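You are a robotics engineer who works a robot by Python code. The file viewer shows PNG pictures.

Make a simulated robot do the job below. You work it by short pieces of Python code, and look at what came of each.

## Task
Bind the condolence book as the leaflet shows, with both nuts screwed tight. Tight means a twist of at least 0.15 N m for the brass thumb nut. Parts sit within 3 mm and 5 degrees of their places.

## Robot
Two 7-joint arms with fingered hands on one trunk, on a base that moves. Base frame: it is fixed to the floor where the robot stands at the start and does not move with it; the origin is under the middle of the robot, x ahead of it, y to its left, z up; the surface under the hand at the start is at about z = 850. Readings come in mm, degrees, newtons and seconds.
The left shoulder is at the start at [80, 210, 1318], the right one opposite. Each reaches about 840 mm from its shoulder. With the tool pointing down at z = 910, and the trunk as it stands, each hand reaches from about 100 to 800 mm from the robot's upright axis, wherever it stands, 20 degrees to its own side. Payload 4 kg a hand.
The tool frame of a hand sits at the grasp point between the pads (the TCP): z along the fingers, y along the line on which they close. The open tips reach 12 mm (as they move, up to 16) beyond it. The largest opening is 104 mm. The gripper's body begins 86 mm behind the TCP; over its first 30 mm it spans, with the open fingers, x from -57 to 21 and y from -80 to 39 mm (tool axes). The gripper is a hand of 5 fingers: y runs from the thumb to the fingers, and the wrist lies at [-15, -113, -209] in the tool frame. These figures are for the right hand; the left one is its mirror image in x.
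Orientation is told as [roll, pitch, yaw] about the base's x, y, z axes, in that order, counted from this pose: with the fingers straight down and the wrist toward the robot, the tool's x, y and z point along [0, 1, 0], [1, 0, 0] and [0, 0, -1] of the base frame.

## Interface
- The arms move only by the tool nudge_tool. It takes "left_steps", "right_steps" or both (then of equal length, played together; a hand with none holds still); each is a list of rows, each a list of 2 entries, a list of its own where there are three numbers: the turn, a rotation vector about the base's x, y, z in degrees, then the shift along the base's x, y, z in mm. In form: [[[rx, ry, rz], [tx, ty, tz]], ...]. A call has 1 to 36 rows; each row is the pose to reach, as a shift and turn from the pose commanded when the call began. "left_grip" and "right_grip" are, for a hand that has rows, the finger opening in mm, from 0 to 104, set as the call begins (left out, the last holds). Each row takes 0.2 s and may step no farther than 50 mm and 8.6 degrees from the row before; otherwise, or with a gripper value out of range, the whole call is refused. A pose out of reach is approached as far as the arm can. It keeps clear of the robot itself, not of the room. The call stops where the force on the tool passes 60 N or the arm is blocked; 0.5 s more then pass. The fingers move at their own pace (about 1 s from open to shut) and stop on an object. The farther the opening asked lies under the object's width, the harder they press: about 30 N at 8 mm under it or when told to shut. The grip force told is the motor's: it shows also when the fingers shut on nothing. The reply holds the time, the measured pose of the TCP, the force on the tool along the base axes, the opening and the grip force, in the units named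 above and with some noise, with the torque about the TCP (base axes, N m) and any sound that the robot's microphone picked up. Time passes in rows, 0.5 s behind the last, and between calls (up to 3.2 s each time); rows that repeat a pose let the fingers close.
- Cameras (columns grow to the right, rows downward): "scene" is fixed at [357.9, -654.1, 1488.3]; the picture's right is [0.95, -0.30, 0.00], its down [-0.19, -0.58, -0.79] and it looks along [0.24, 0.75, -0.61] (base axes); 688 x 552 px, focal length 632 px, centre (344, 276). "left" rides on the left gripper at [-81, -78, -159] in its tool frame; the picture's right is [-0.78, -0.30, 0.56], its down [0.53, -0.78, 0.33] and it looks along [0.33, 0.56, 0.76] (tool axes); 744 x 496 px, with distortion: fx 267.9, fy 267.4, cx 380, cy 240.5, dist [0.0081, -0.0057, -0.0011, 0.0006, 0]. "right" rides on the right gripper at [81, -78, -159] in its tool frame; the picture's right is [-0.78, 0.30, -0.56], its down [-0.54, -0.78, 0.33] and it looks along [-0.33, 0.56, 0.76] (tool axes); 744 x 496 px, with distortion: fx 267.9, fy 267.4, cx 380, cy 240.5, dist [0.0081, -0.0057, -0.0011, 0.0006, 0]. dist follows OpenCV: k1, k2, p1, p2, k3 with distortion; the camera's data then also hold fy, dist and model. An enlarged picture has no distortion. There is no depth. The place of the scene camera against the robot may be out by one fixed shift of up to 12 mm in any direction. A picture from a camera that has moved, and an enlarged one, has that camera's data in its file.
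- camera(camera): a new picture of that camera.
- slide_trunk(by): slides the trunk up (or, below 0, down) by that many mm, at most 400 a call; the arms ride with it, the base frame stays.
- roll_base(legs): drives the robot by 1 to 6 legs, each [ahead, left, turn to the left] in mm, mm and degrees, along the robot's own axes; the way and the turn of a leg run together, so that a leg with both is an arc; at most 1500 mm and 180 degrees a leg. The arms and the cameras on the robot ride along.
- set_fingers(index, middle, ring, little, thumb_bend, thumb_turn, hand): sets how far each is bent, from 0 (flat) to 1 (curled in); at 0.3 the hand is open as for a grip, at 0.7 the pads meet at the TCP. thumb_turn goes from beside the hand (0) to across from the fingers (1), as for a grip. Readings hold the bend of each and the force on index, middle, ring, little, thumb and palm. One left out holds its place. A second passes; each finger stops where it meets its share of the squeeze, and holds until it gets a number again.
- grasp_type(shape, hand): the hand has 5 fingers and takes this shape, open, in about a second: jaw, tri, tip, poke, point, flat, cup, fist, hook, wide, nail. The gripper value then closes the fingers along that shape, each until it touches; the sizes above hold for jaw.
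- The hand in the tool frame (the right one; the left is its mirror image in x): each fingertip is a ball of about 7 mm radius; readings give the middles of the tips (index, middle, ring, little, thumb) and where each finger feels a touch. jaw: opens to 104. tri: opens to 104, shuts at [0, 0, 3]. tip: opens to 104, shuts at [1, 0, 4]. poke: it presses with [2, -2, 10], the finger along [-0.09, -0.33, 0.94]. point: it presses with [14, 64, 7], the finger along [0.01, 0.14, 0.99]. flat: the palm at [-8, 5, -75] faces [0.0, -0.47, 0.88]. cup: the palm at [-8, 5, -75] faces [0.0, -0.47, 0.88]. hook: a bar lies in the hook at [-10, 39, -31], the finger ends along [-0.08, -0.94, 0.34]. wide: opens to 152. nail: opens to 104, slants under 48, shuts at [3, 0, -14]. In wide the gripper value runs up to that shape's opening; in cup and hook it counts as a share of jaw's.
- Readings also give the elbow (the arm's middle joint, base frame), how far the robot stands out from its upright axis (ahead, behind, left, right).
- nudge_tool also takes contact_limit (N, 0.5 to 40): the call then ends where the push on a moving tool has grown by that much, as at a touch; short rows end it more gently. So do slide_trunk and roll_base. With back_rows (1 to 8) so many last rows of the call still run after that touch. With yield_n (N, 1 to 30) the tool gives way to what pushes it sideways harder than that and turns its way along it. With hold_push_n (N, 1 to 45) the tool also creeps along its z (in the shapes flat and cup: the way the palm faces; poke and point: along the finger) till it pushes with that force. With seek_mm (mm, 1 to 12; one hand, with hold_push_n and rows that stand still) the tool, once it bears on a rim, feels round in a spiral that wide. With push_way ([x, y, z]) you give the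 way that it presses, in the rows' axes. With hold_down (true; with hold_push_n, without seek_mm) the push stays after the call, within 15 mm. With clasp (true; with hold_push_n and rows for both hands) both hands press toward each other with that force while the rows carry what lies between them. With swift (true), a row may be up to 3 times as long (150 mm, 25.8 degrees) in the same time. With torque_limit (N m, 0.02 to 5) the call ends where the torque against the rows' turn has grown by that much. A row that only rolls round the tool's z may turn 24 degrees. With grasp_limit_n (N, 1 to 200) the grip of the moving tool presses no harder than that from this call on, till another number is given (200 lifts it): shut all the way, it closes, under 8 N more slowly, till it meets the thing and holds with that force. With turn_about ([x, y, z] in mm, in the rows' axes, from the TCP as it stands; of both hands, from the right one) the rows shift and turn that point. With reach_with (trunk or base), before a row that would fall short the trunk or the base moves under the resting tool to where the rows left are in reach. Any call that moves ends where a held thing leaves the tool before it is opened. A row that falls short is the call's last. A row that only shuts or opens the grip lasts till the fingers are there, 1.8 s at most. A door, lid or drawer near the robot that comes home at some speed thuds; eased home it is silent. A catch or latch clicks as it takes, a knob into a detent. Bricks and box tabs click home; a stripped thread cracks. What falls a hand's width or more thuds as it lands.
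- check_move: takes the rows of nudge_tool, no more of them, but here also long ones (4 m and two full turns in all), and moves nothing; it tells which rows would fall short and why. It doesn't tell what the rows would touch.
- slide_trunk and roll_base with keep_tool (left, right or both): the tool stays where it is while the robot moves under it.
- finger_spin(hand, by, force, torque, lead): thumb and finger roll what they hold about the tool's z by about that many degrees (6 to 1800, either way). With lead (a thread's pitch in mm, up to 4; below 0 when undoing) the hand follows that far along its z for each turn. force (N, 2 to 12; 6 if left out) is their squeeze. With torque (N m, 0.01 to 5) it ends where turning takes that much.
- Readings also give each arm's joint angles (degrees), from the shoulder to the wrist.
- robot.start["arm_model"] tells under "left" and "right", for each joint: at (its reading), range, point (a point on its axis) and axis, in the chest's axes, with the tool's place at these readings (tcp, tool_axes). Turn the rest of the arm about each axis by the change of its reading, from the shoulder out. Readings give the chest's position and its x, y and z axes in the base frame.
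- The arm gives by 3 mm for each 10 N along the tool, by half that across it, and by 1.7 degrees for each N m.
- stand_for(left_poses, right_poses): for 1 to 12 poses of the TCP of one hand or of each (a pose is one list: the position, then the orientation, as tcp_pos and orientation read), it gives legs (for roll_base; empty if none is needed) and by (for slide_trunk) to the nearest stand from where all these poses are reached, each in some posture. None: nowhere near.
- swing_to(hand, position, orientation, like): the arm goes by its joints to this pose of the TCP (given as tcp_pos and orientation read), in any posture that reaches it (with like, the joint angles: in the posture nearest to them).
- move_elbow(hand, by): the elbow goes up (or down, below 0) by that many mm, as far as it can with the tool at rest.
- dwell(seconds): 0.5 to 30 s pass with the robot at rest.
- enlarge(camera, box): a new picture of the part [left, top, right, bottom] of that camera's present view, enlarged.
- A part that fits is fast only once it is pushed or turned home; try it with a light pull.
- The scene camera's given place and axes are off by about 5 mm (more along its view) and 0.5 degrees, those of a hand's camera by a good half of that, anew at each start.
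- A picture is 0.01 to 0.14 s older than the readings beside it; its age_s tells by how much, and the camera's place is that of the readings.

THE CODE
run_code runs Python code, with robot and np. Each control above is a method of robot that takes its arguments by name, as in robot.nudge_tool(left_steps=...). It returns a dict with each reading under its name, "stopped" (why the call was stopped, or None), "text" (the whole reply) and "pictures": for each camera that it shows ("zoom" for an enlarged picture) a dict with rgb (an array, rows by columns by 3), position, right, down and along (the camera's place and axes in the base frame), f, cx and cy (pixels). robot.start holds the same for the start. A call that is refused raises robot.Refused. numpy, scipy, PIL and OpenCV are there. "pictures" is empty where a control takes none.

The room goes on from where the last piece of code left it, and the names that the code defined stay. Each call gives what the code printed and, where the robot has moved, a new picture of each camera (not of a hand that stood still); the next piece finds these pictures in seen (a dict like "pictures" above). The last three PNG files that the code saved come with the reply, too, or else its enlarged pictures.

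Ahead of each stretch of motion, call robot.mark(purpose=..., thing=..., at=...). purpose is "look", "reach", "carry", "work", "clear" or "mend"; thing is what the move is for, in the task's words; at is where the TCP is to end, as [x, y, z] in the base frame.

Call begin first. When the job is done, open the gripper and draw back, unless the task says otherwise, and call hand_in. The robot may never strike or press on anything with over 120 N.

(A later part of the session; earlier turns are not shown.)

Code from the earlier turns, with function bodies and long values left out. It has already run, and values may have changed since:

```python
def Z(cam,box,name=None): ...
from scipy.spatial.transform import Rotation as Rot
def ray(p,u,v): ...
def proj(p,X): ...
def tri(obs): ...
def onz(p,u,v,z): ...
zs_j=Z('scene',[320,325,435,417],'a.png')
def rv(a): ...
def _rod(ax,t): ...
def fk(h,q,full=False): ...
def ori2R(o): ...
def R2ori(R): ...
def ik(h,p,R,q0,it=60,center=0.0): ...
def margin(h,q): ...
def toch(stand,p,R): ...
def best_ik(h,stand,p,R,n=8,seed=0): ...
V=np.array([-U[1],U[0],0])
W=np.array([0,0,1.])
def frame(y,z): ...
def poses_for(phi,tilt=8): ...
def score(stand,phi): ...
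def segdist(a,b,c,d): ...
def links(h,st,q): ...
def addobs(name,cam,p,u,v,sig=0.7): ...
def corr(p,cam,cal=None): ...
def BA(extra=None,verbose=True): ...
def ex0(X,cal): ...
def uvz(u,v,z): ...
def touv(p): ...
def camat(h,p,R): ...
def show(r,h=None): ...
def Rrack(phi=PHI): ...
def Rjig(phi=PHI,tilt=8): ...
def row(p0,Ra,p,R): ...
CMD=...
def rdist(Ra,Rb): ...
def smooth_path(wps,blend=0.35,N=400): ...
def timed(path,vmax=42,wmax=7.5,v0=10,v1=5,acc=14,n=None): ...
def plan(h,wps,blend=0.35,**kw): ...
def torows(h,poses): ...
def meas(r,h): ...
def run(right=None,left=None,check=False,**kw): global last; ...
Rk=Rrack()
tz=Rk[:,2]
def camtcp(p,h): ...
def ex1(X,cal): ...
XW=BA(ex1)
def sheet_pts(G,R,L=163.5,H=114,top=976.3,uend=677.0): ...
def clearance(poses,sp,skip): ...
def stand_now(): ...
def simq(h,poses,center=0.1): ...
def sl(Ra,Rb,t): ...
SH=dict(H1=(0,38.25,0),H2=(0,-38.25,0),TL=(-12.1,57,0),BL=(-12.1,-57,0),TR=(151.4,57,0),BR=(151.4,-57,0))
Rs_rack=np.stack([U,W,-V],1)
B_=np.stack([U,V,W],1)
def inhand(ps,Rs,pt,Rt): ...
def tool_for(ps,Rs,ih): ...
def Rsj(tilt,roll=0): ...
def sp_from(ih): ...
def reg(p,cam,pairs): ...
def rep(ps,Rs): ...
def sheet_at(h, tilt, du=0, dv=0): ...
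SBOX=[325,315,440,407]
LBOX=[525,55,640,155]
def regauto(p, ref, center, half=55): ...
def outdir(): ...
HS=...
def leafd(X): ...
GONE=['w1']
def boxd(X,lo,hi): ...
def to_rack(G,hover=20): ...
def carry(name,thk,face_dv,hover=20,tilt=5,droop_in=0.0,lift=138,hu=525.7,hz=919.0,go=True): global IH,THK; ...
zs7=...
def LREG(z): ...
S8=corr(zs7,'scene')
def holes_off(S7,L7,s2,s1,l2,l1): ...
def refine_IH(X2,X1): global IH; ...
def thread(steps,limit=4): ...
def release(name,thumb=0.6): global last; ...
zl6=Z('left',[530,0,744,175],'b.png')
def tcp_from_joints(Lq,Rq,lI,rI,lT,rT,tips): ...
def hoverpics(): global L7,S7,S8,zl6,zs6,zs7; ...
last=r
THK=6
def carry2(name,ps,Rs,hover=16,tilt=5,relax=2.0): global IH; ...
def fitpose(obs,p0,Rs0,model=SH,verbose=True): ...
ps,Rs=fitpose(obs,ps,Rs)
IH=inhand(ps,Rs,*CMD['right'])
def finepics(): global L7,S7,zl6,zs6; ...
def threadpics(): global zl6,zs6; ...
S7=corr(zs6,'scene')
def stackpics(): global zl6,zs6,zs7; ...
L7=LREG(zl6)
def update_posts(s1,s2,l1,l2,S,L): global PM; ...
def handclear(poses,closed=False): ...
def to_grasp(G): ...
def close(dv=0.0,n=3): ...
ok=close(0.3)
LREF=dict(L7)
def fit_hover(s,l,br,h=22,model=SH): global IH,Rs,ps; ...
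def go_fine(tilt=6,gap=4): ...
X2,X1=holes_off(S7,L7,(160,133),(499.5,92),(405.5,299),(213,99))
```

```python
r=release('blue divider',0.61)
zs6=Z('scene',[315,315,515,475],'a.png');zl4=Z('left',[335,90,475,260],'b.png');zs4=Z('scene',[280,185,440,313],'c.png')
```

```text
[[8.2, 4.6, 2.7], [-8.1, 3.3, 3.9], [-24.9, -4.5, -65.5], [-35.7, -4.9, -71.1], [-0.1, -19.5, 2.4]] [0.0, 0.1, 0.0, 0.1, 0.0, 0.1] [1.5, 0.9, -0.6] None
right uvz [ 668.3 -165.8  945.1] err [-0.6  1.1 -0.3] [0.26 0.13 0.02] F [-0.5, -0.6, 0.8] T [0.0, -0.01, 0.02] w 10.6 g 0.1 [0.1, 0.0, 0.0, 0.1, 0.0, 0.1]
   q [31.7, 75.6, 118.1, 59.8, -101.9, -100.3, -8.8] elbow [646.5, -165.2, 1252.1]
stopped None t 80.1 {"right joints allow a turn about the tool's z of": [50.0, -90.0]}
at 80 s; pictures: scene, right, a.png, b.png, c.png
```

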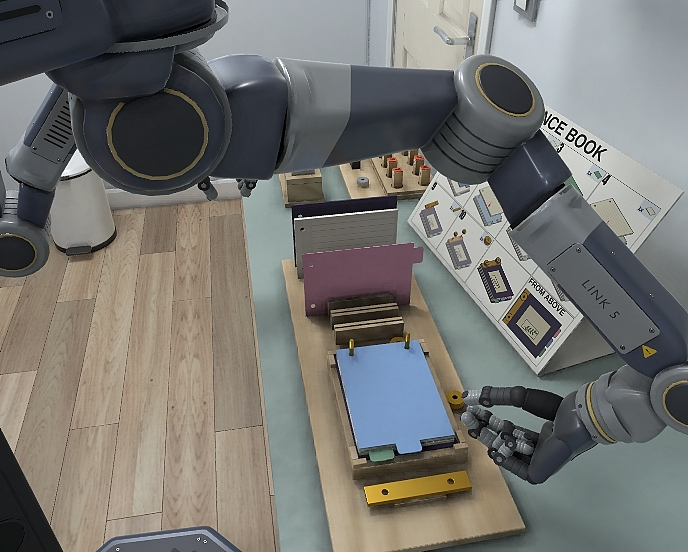

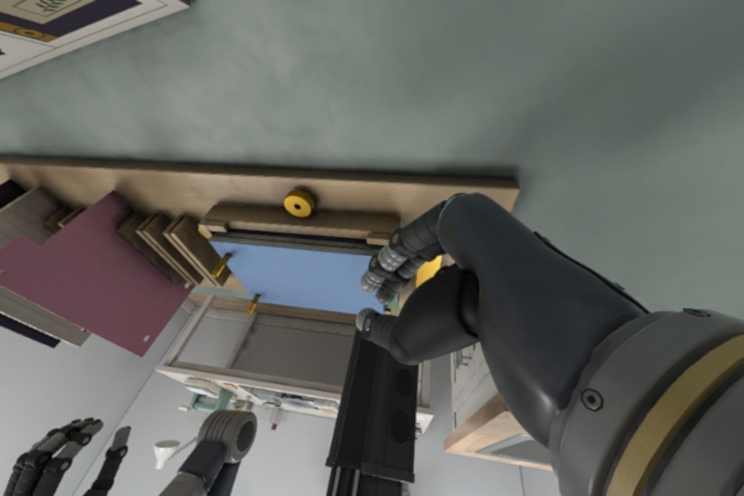

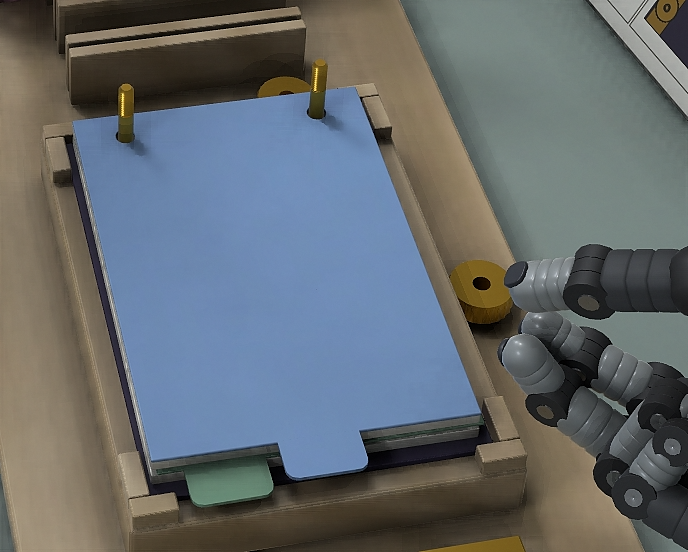

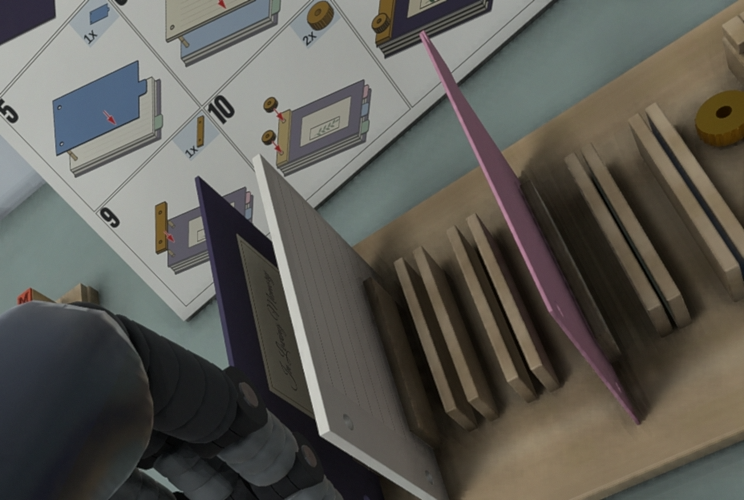

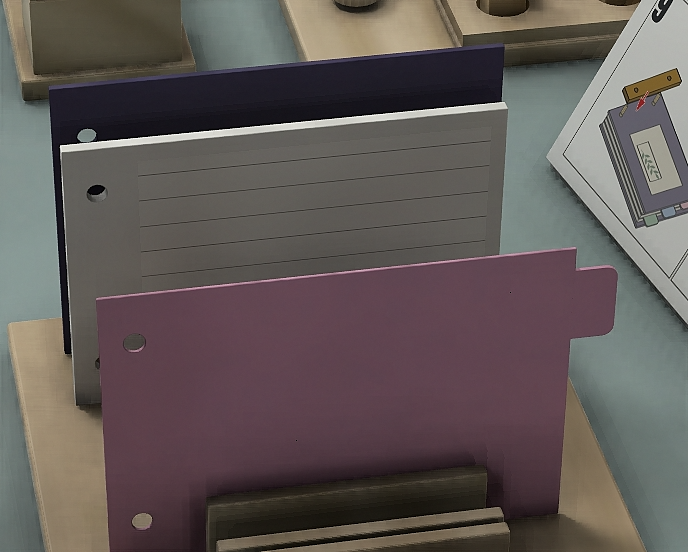

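```python
STACK=902.2
Lq=reg(zl4,'left',[('covTR',197,176)])
print('w3TR',touv(onz(Lq,257,155,976.3)),'w3TL',touv(onz(Lq,325,431,976.3)),'pinkTR',touv(onz(Lq,422,32,976)),'pinkTL',touv(onz(Lq,553,311,976)))
def Rka(a):
    a=np.radians(a);return frame(V*np.cos(a)-tz*np.sin(a),tz*np.cos(a)+V*np.sin(a))
G5=uvz(663.3,214.5,965.6)
p,R=CMD['right'];o=outdir();R5=Rka(15);P5=G5-tz*31
wps=[(p+o*3+W*40,sl(R,R5,0.06)),(uvz(676,10,1032),sl(R,R5,0.55)),(P5+uvz(6,-14,32),sl(R,R5,0.97)),(P5,R5)]
pp=plan('right',wps,blend=0.7,v0=12,v1=5,acc=12,wmax=7.8)
print(handclear(pp),simq('right',pp)[-1])
c=run(right=pp,check=True)
if 'every row' in c['text']:
    robot.mark(purpose='reach',thing='third block of pages',at=G5.tolist())
    r=run(right=pp,right_grip=10.5)
    print(r['right_fingertips'])
    zl4=Z('left',[340,90,430,190],'a.png');zr4=Z('right',[300,210,460,390],'b.png')
```

```text
reg left [[0.2, -0.8]]
w3TR [675.08 216.06 976.3 ] w3TL [512.2  215.69 976.3 ] pinkTR [677.02 122.57 976.  ] pinkTL [512.54 121.84 976.  ]
[(270, 35, 151), (263, 50, 154), (245, 60, 150), (222, 66, 145), (199, 73, 132), (176, 80, 122), (153, 82, 119), (131, 80, 113), (111, 84, 107), (91, 92, 102), (71, 103, 95), (49, 118, 88), (34, 132, 83), (32, 145, 78), (40, 145, 75), (39, 144, 72), (24, 137, 67), (10, 122, 59), (5, 113, 55)] ([-9, 77, 117, 55, -45, -99, -84], 0, [554.0, 16.0, 1261.0])
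19 rows every row is in reach
right fingertips at the last pose, as now bent (base frame): [[699.0, 128.0, 993.0], [710.0, 125.0, 982.0], [761.0, 93.0, 1020.0], [773.0, 89.0, 1018.0], [699.0, 104.0, 983.0]]
right uvz [681.5 215.7 989.4] err [-1.7  1.2  0.1] [ 0.1   0.09 -0.  ] F [-0.9, -0.4, -0.3] T [0.03, 0.0, 0.0] w 10.8 g 0.0 [0.0, 0.0, 0.0, 0.0, 0.1, 0.1]
   q [-5.9, 82.9, 129.3, 55.7, -58.4, -94.8, -88.9] elbow [570.6, 8.0, 1293.9]
stopped None t 84.2 {"right joints allow a turn about the tool's z of": [160.0, -40.0]}
[[8.8, 12.2, 4.0], [-7.8, 11.6, 3.8], [-25.3, -7.3, -54.8], [-35.2, -7.6, -61.3], [0.5, -12.8, 2.9]]
at 84 s; pictures: scene, right, a.png, b.png
```

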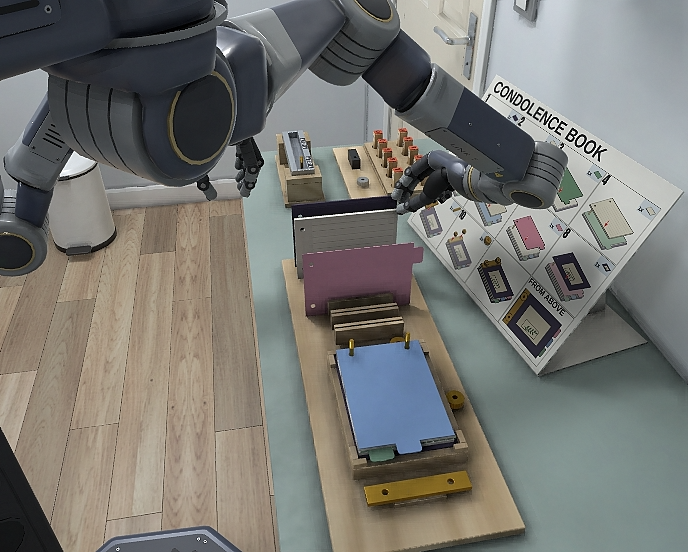

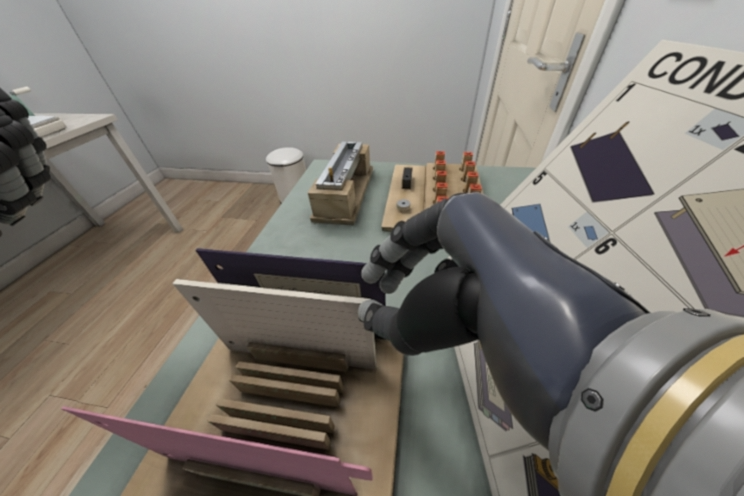

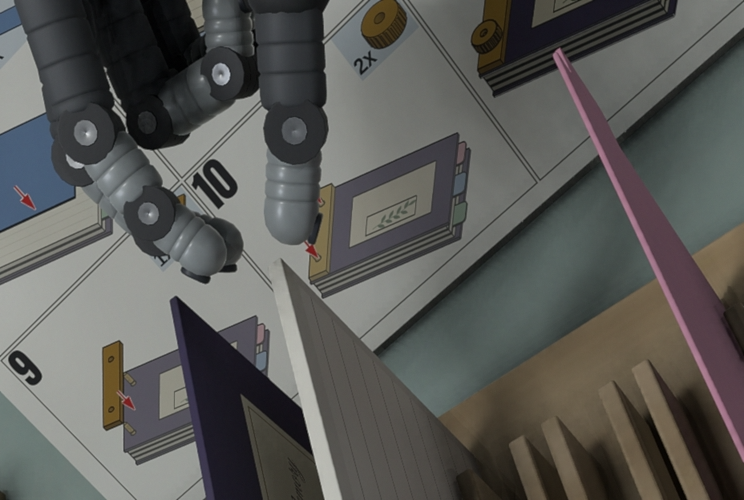

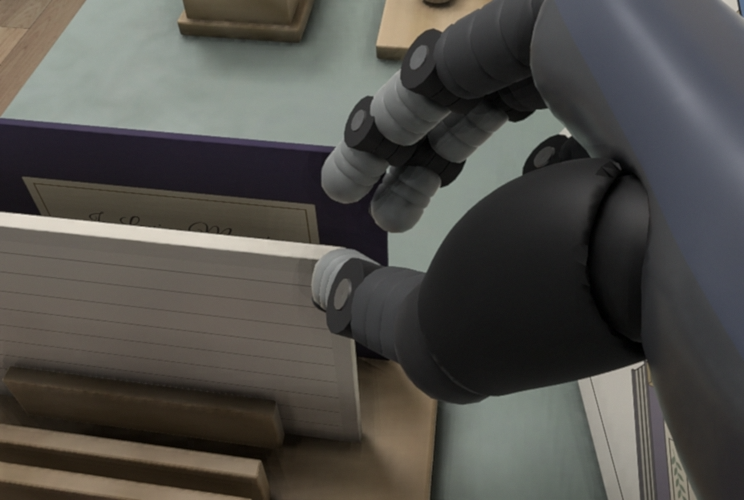

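```python
zs4=Z('scene',[360,145,475,237],'a.png')
Lq=reg(zl4,'left',[('covTR',173,297)])
Sq=corr(zs4,'scene');print(proj(Sq,[XW['covTR'],uvz(675.5,216,976.3)]))
```

```text
reg left [[-0.9, 0.2]]
[[223.15 304.68]
 [225.84 388.11]]
at 84 s; pictures: a.png
```

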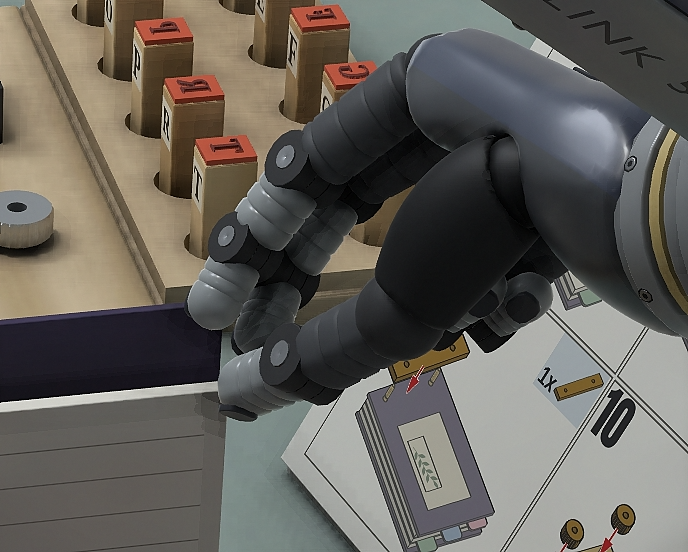

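```python
te=tcp_from_joints(Lq,Sq,(148,214),(226,236),(294,131),(278,353),last['right_fingertips'])
print(touv(onz(Lq,275,260,976.3)))
CMD['right']=(CMD['right'][0]+(te-CMD['right'][0])*0.8,R5)
G5=uvz(662.2,213.6,965.6)
pp=[(G5-tz*d+V*dv,R5) for d,dv in ((24,1.0),(18,0.8),(13,0.6),(8,0.3),(4,0),(0,0))]
r=run(right=pp,contact_limit=8)
print(r['right_fingertips'])
zl4=Z('left',[350,110,420,180],'a.png');zr4=Z('right',[300,210,460,390],'b.png')
```

```text
tcp est [681.39 214.29 990.18] [681.15 215.48 989.85] [0.34, 0.34] [0.31, 0.31] cmd [683.23 214.5  989.35]
[675.47 215.96 976.3 ]
right uvz [662.8 213.6 963.9] err [ 0.6  0.  -1.7] [ 0.1   0.09 -0.1 ] F [-0.7, 0.3, -0.5] T [0.0, -0.03, 0.02] w 10.8 g 0.1 [0.0, 0.1, 0.0, 0.1, 0.0, 0.0]
   q [-8.7, 79.2, 127.9, 57.6, -53.5, -95.1, -91.1] elbow [556.4, 17.1, 1276.8]
stopped None t 85.9 {"right joints allow a turn about the tool's z of": [170.0, -40.0]}
[[8.8, 12.2, 4.0], [-7.8, 11.6, 3.8], [-25.3, -7.3, -54.8], [-35.2, -7.6, -61.3], [0.5, -12.8, 2.9]]
at 86 s; pictures: scene, right, a.png, b.png
```

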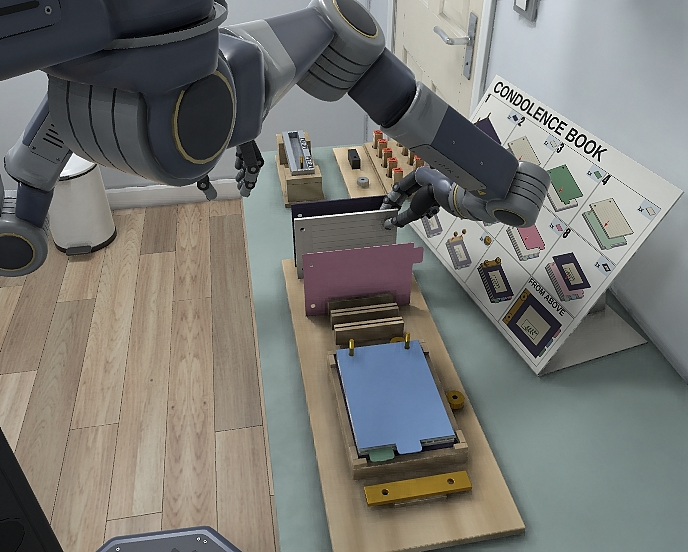

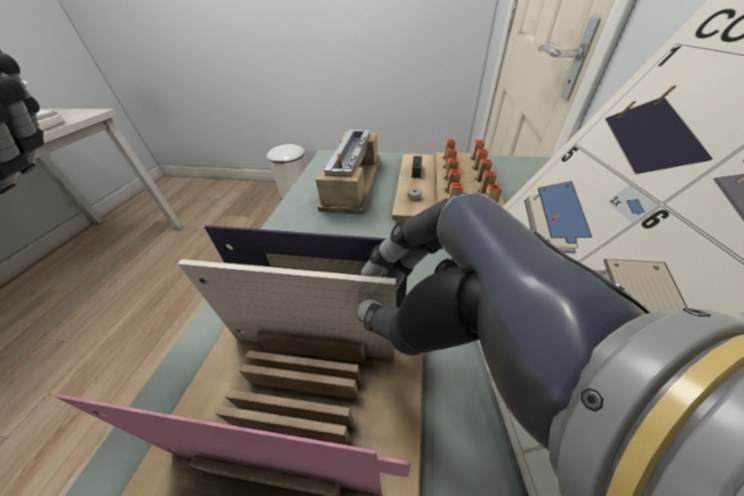

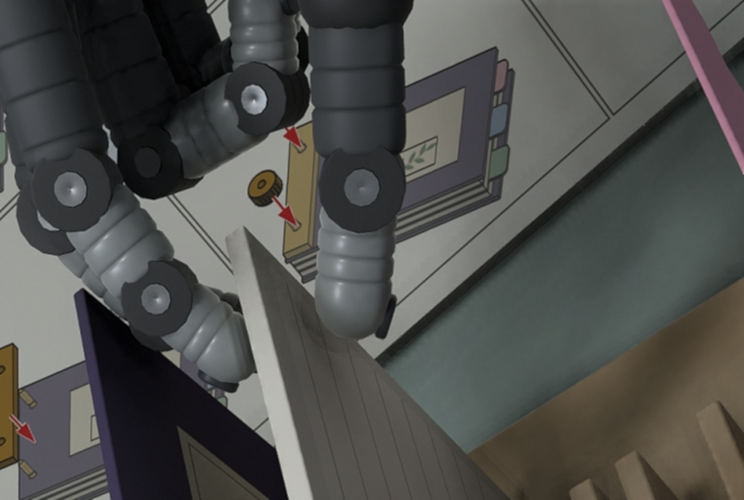

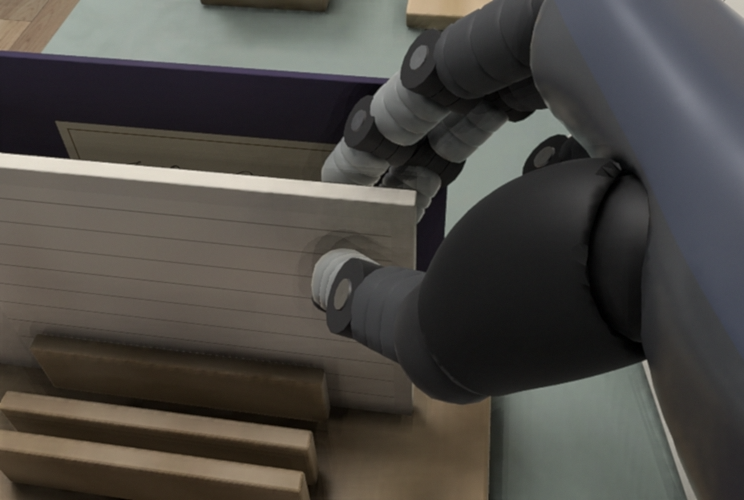

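```python
Gc=G5+V*0.7
r=run(right=[(G5+V*0.3,Rka(9)),(Gc,Rka(5)),(Gc,Rka(5))],right_grip=0);print(r['right_fingertips'])
f=r['right_finger forces']
if min(f[0],f[1])>9 and f[4]>22:
    robot.mark(purpose='carry',thing='third block of pages',at=uvz(645,-149,942).tolist())
    pp=plan('right',[(Gc+W*16+V*0.5,Rk),(Gc+W*144+V*1.0,Rk)],v0=5,acc=8,v1=12,blend=0.1)
    r=run(right=pp);GONE.append('w3')
    print(r['right_fingertips'])
    zs5=Z('scene',[275,110,435,238],'a.png')
    zr5=Z('right',[190,230,420,360],'b.png')
    zl5=Z('left',[230,10,490,270],'c.png')
```

```text
right uvz [664.8 214.  964.8] err [ 2.6 -0.3 -0.8] [-0.23  0.04 -0.38] F [2.5, -2.7, 1.0] T [0.07, 0.07, -0.16] w 1.6 g 29.6 [17.9, 16.5, 0.0, 0.0, 25.7, 0.0]
   q [-9.4, 79.1, 122.7, 51.1, -59.5, -94.6, -83.7] elbow [554.7, 18.3, 1273.2]
stopped None t 86.9 {'right_touch': [[1.5, 4.1, 3.2], [-5.9, 4.0, 2.5], None, None, [0.6, -3.0, 2.5]], "right joints allow a turn about the tool's z of": [150.0, -30.0]}
[[2.7, 6.0, 3.1], [-7.8, 7.9, 3.2], [-24.8, -6.9, -58.8], [-36.6, -8.2, -63.9], [0.2, -7.4, 2.4]]
right uvz [ 663.4  215.9 1109.3] err [ 1.2  0.6 -0.3] [-0.21 -0.07  0.3 ] F [-0.4, -0.5, -1.0] T [0.01, -0.04, 0.01] w 0.5 g 30.1 [13.4, 14.5, 0.1, 0.0, 27.9, 0.0]
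   q [-15.2, 95.4, 113.5, 59.8, -67.1, -106.9, -74.8] elbow [531.6, 41.7, 1358.8]
stopped None t 89.0 {'right_touch': [[7.4, 2.8, 4.3], [-9.2, 2.0, 3.8], None, None, [1.0, -3.4, 3.0]], "right joints allow a turn about the tool's z of": [140.0, -40.0]}
[[7.0, 7.2, 4.0], [-8.8, 5.1, 2.9], [-25.4, -4.8, -66.9], [-37.3, -6.0, -69.1], [0.2, -7.4, 2.4]]
at 89 s; pictures: scene, right, a.png, b.png, c.png
```

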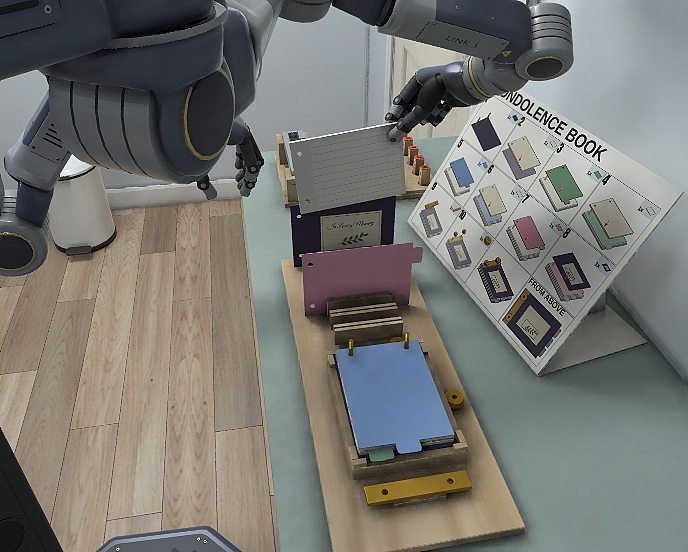

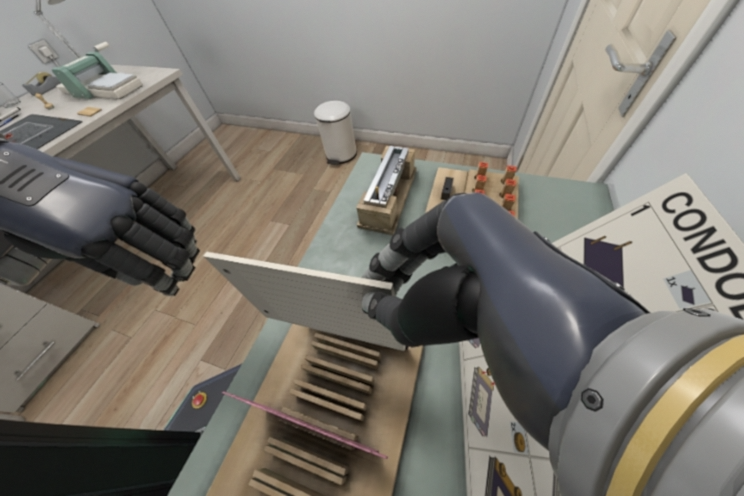

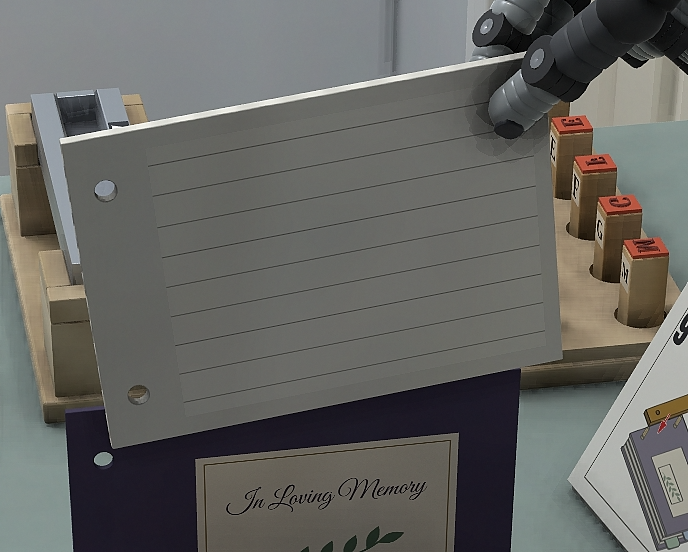

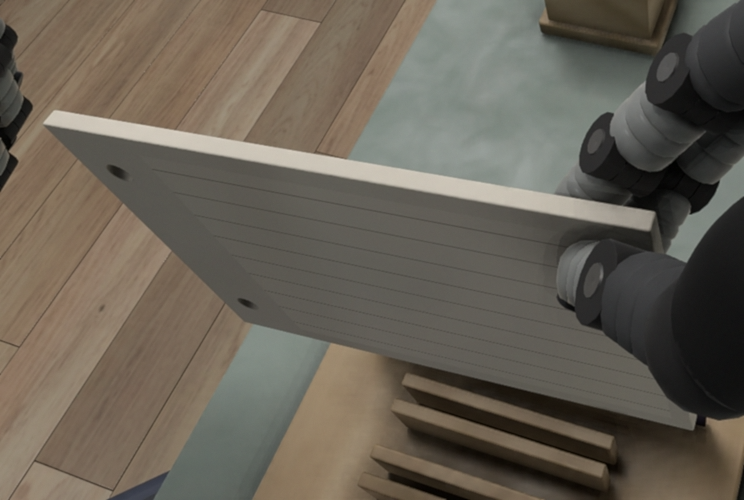

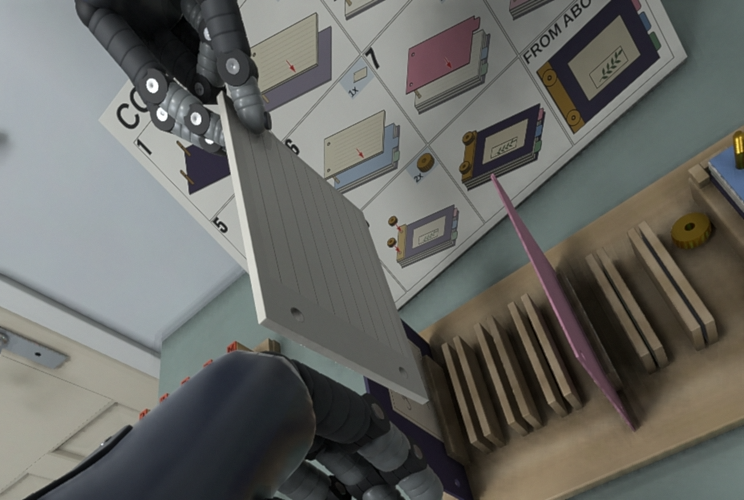

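```python
THK=6
obs=[('scene',zs5,'H1',106,191),('scene',zs5,'H2',138.5,395),('scene',zs5,'TL',61,144),('scene',zs5,'BL',112,448),('scene',zs5,'BR',563,359),
('left',zl5,'H1',297,314),('left',zl5,'TL',267,320),('left',zl5,'H2',402,371),('left',zl5,'BL',429,400)]
ps,Rs=fitpose(obs,uvz(525,210,1050),Rs_rack)
print(touv(ps),np.degrees(Rot.from_matrix(Rs@Rs_rack.T).as_rotvec())@B_)
def leftclear(poses,sp):
    pl_,Rl=CMD['left'];C=np.array([h[0] for h in HS],float)*[-1,1,1];rad=np.array([h[1] for h in HS])+6
    C=np.vstack([C,[[27,22,2],[43,22,-15],[27,38,-25],[43,38,-45]]]);rad=np.r_[rad,[12]*4]
    Cw=pl_+C@Rl.T
    return [round((np.linalg.norm((p+sp@R.T)[:,None]-Cw[None],axis=2)-rad).min()) for p,R in poses]
spn=sp_from(inhand(ps,Rs,*CMD['right']))
pp=carry2('w3',ps,Rs,hover=27,tilt=6)
print('left',leftclear(pp,spn))
c=run(right=pp,check=True)
if 'every row' in c['text'] and min(leftclear(pp,spn))>12:
    r=run(right=pp);hoverpics();print(r['right_fingertips'])
```

```text
resid ['sH1[-0.4, -0.6]', 'sH2[0.5, -0.5]', 'sTL[-0.4, 0.1]', 'sBL[0.8, 0.4]', 'sBR[-0.3, 0.3]', 'lH1[0.4, 1.1]', 'lTL[-0.3, -1.4]', 'lH2[1.0, 1.1]', 'lBL[-0.6, -0.2]']
[ 527.95  207.14 1050.48] [-3.79 -5.95  1.53]
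sheet clr [(53, 1001, 510), (67, 1008, 510), (49, 1015, 509), (38, 1015, 502), (45, 1015, 497), (59, 1017, 492), (72, 1021, 490), (84, 1025, 489), (94, 1028, 488), (99, 1026, 489), (101, 1024, 491), (102, 1023, 494), (105, 1022, 498), (107, 1021, 504), (108, 1021, 510), (109, 1019, 518), (109, 1005, 526), (111, 983, 532), (116, 964, 535), (116, 954, 535)]
hand clr [112  36 132] [ 642.75 -149.77  972.58]
left [42, 41, 39, 40, 44, 50, 59, 69, 80, 91, 104, 118, 133, 149, 164, 180, 193, 204, 214, 217]
20 rows every row is in reach
right fingertips at the last pose, as now bent (base frame): [[621.0, -228.0, 964.0], [609.0, -239.0, 966.0], [639.0, -301.0, 987.0], [632.0, -311.0, 990.0], [616.0, -232.0, 978.0]]
right uvz [ 642.7 -150.7  972.3] err [-0.1 -1.  -0.3] [-0.29  0.16  0.14] F [-1.3, -0.6, -0.8] T [-0.06, -0.01, 0.0] w 1.0 g 30.2 [14.5, 14.8, 0.0, 0.1, 28.7, 0.1]
   q [27.4, 78.4, 118.8, 70.8, -101.0, -102.2, -11.9] elbow [646.6, -144.6, 1268.7]
stopped None t 93.5 {'right_touch': [[6.8, 3.8, 4.0], [-8.5, 1.9, 2.7], None, None, [-1.1, -3.0, 2.2]], "right joints allow a turn about the tool's z of": [60.0, -90.0]}
autoreg -0.3 2.8 ncc 0.995
[[7.0, 7.2, 4.0], [-8.8, 5.1, 2.9], [-25.4, -4.8, -66.9], [-37.3, -6.0, -69.1], [-0.3, -7.2, 2.1]]
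at 93 s; pictures: scene, right, a.png, b.png, c.png
```

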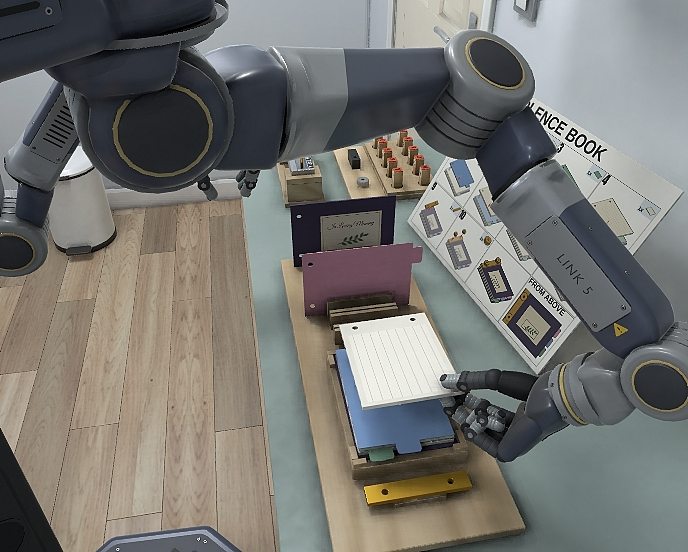

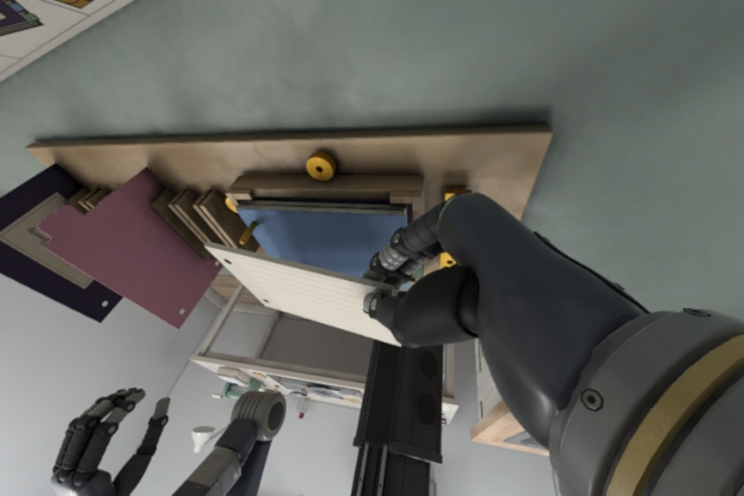

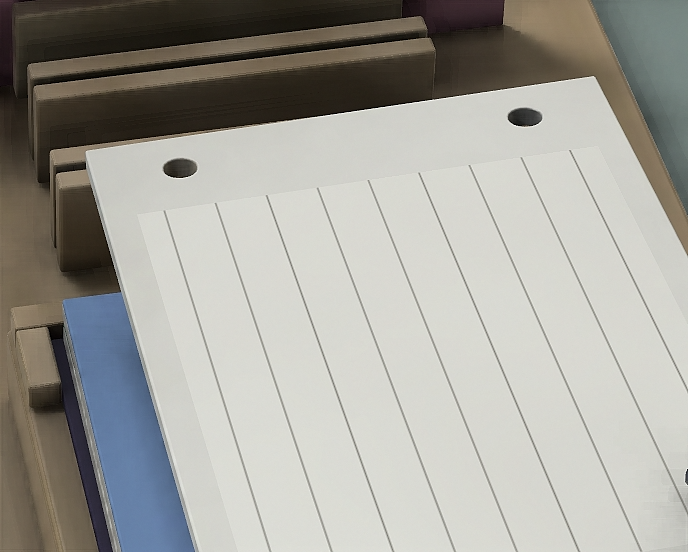

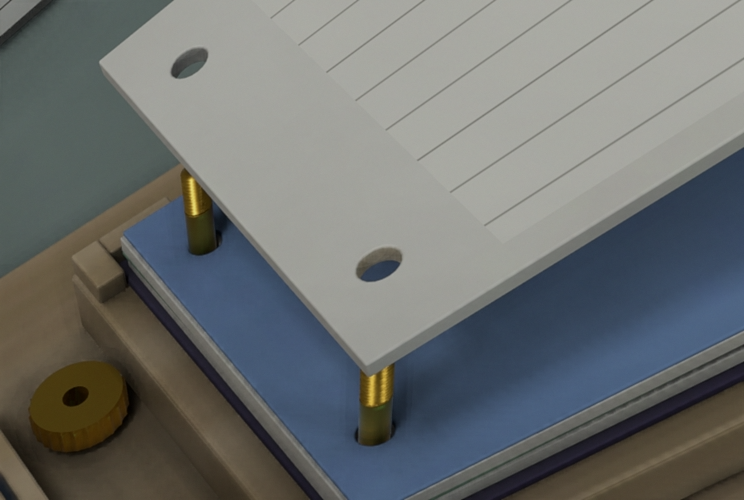

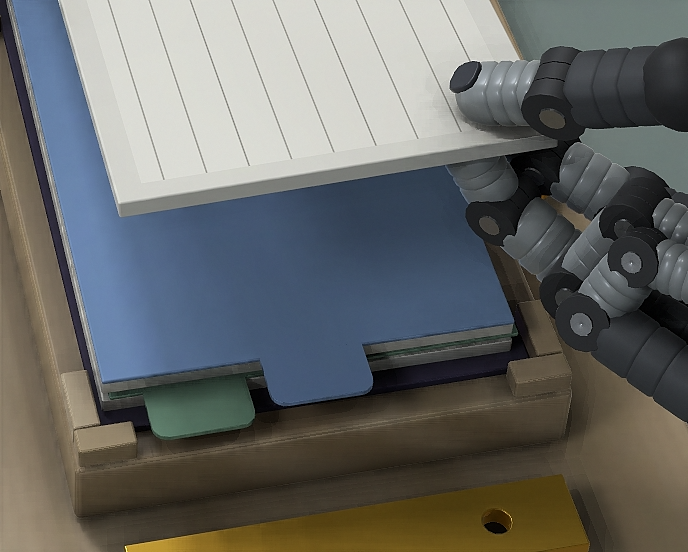

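```python
SREF=corr(zs_j,'scene');SREF['cx0'],SREF['cy0']=zs_j['cx'],zs_j['cy']
def SREG(z):
    c=onz(SREF,62,205,890);return regauto(z,SREF,c,half=26)
def regshift(z,dx,dy):
    q=corr(z,'scene');s=z['f']/3783.6;q['cx']=q['cx']+dx*s;q['cy']=q['cy']+dy*s;return q
S7=SREG(zs6);S8=regshift(zs7,-1,-0.5)
fit_hover(dict(H2=(180,168),H1=(525,117),BL=(86,151),TL=(593,76)),dict(H2=(379,264),H1=(189.5,63),BL=(368,366),TL=(99,62)),(117,205))
def finepics():
    global zs6,zl6,L7,S7
    zs6=Z('scene',SBOX,'a.png');zl6=Z('left',LBOX,'b.png');L7=LREG(zl6);S7=SREG(zs6)
go_fine(7)
```

```text
autoreg -5.1 0.2 ncc 0.789
resid ['-H2[-2.1, 1.8]', '-H1[-2.3, 1.5]', '-BL[-2.4, 1.0]', '-TL[-1.8, 0.9]', '-H2[-1.3, -0.3]', '-H1[0.8, -1.9]', '-BL[-4.8, -1.5]', '-TL[1.1, -2.0]', '-BR[3.8, -0.4]']
holes mid [601.92 -13.29 949.69] rel posts [ 4.36 -2.34 23.68] rot vs flat (u,v,z) [-8.56 -2.65 -0.68]
H1 bottom rel post tip [ 4.62 -3.67 19.39]
H2 bottom rel post tip [ 4.64 -2.8  16.12]
[ 640.56 -147.23  953.2 ] tool y [ 0.02 -0.11 -0.99] [(249, 17, 149)]
least gap 3.8664004821147273
right uvz [ 641.8 -146.9  953.1] err [ 1.2  0.3 -0.1] [-0.17  0.04 -0.2 ] F [-1.0, -0.3, -0.4] T [-0.03, -0.03, -0.01] w 1.0 g 29.8 [14.6, 14.6, 0.0, 0.1, 28.7, 0.0]
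   q [29.9, 75.1, 121.0, 64.9, -101.1, -102.4, -9.2] elbow [642.6, -154.4, 1253.1]
stopped None t 94.5 {'right_touch': [[7.4, 2.6, 3.8], [-8.7, 1.8, 3.5], None, None, [-0.2, -3.3, 2.0]], "right joints allow a turn about the tool's z of": [50.0, -80.0]}
autoreg -0.6 2.4 ncc 0.994
autoreg -5.1 0.2 ncc 0.771
at 95 s; pictures: scene, right, a.png, b.png
```

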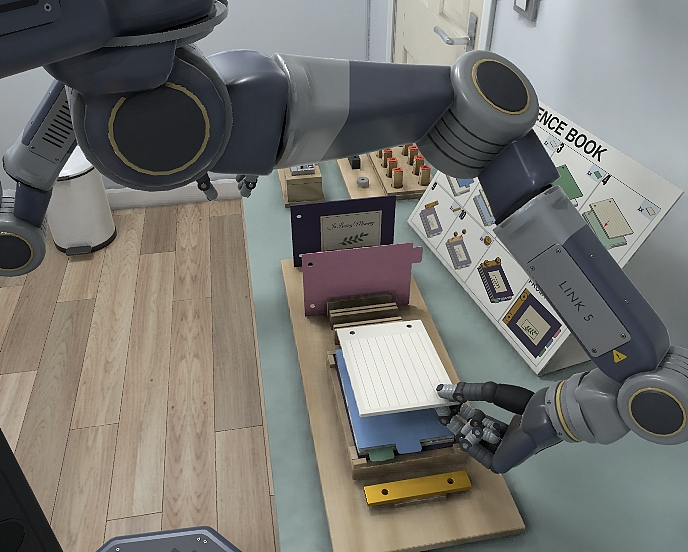

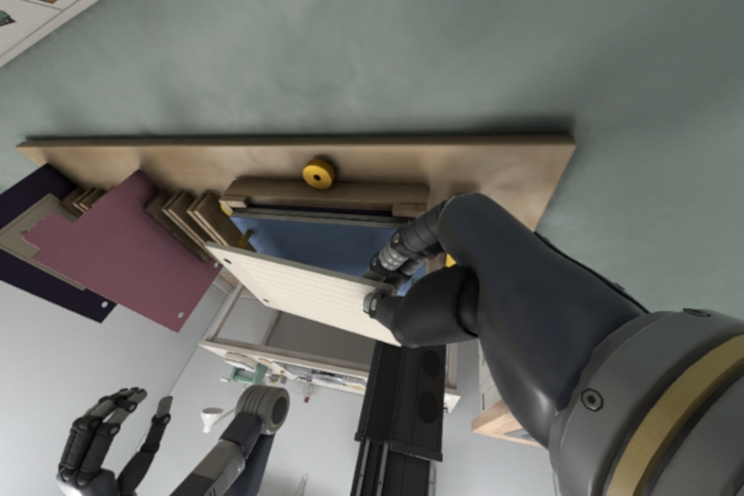

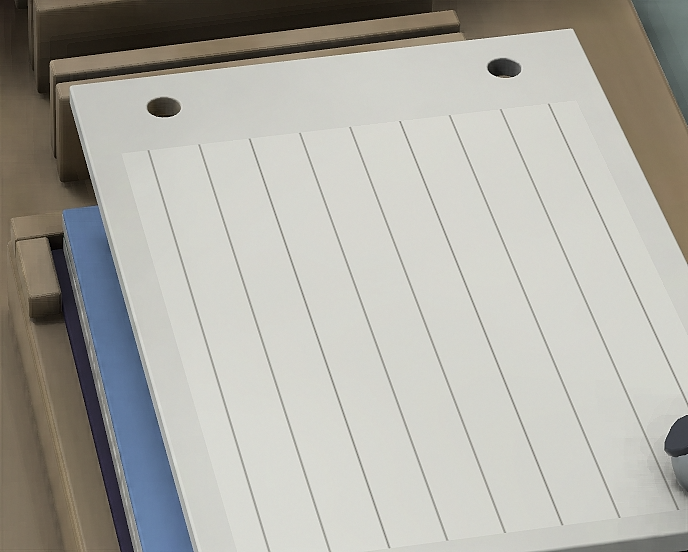

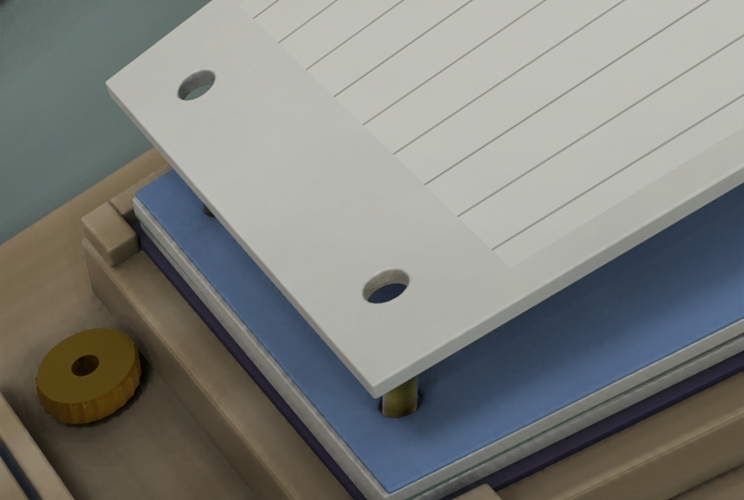

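```python
X2,X1=holes_off(S7,L7,(164,107),(504,68),(386,286),(196.5,85))
print(proj(L7,[XW['p1top']-W*24,XW['p1top']]))
```

```text
p1top [ 2.18  2.1  10.87] [0.1, 0.1]
p2top [ 2.32  1.43 10.5 ] [0.03, 0.03]
[[399.22 396.6 ]
 [402.11 322.62]]
at 95 s; pictures: none, as the robot has not moved
```

```python
refine_IH(X2,X1)
r=thread([(9.5,7),(8,7),(5,7),(2,7),(-1,7),(-4,7.8),(-7,9),(-10,10)])
threadpics()
```

```text
axis fix deg [-0.    0.04 -0.33]
[[639.1, -148.4, 952.0], [639.1, -148.4, 950.5], [639.1, -148.4, 947.5], [639.1, -148.4, 944.5], [639.1, -148.4, 941.5], [639.1, -148.1, 940.4], [639.1, -147.6, 940.3], [639.1, -147.2, 939.7]] [(250, 4, 141)]
right uvz [ 641.4 -148.1  940.2] err [ 2.3 -0.9  0.5] [0.11 0.18 0.03] F [0.1, 0.5, 0.0] T [-0.03, -0.02, 0.0] w 0.6 g 30.2 [12.1, 16.3, 0.1, 0.1, 28.1, 0.0]
   q [28.8, 73.6, 120.3, 64.5, -100.4, -100.5, -7.4] elbow [641.2, -150.1, 1244.1]
stopped None t 96.5 {'right_touch': [[10.0, 0.6, 2.5], [-9.4, 2.0, 2.9], None, None, [-0.2, -2.9, 1.5]], "right joints allow a turn about the tool's z of": [50.0, -90.0]}
at 97 s; pictures: scene, right, a.png, b.png
```

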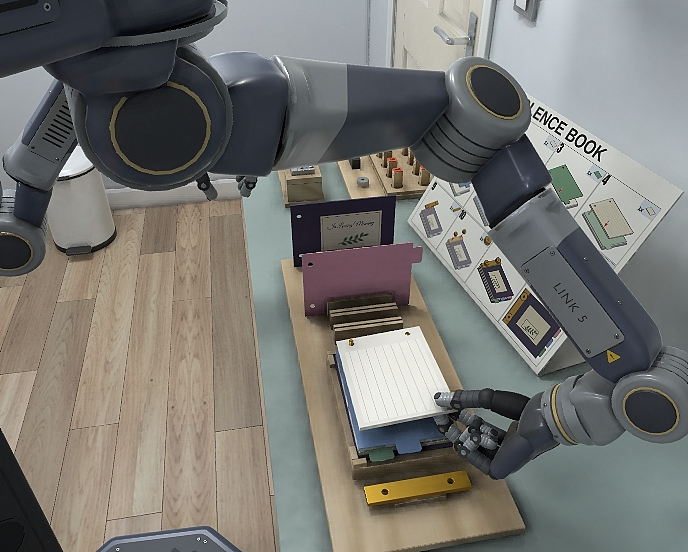

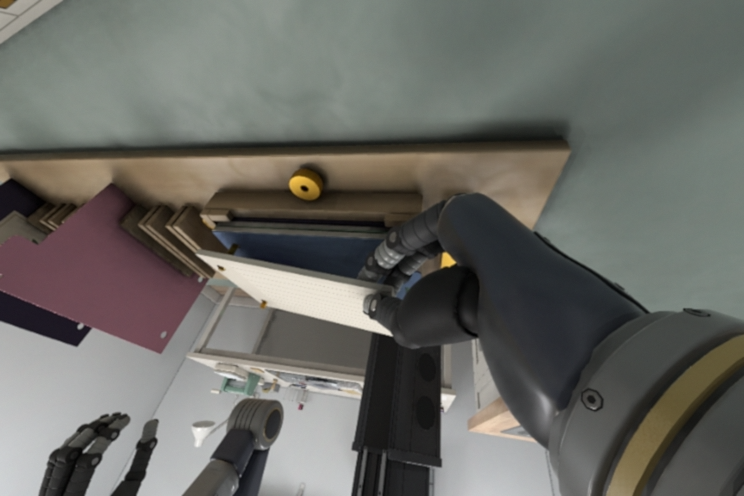

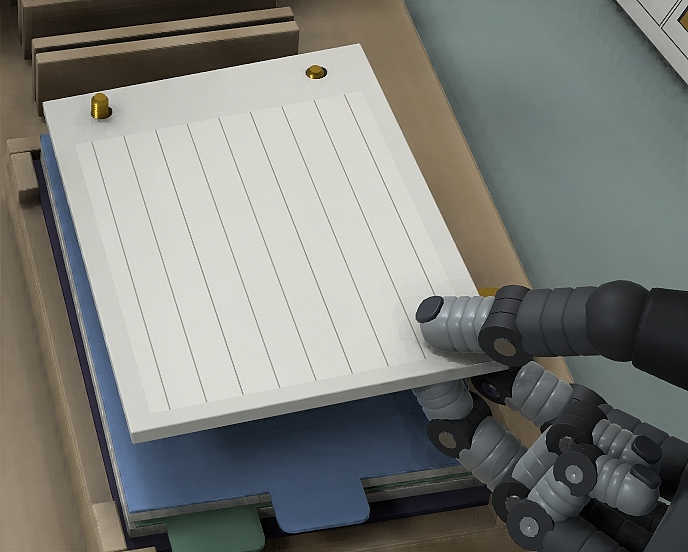

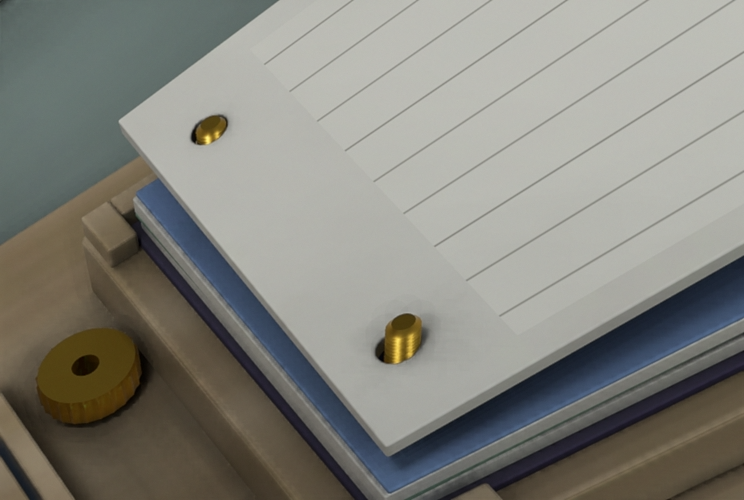

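```python
r=release('third block of pages',0.6)
stackpics()
L7=LREG(zl6);S7=SREG(zs7);print(proj(L7,[XW['p1top'],XW['p2top']]),proj(S7,[XW['p1top'],XW['p2top']]))
```

```text
[[9.6, 6.3, 4.1], [-8.5, 6.9, 2.9], [-25.4, -4.8, -66.9], [-36.2, -6.1, -71.3], [-0.8, -21.6, 2.5]] [0.3, 0.0, 0.1, 0.0, 0.1, 0.1] [0.9, 0.0, -0.4] None
right uvz [ 666.1 -170.1  947.5] err [ 1.9  0.  -0.2] [ 0.31  0.24 -0.17] F [0.1, -0.2, -0.5] T [0.01, 0.01, 0.0] w 13.5 g 0.0 [0.0, 0.0, 0.1, 0.1, 0.0, 0.0]
   q [34.5, 74.4, 118.6, 56.9, -102.7, -103.0, -4.7] elbow [645.5, -178.0, 1250.2]
stopped None t 99.2 {"right joints allow a turn about the tool's z of": [50.0, -90.0]}
autoreg -0.1 2.7 ncc 0.995
autoreg -5.1 0.2 ncc 0.776
[[402.67 322.86]
 [212.53 122.74]] [[155.23 151.24]
 [492.53 108.35]]
at 99 s; pictures: scene, right, a.png, b.png, c.png
```

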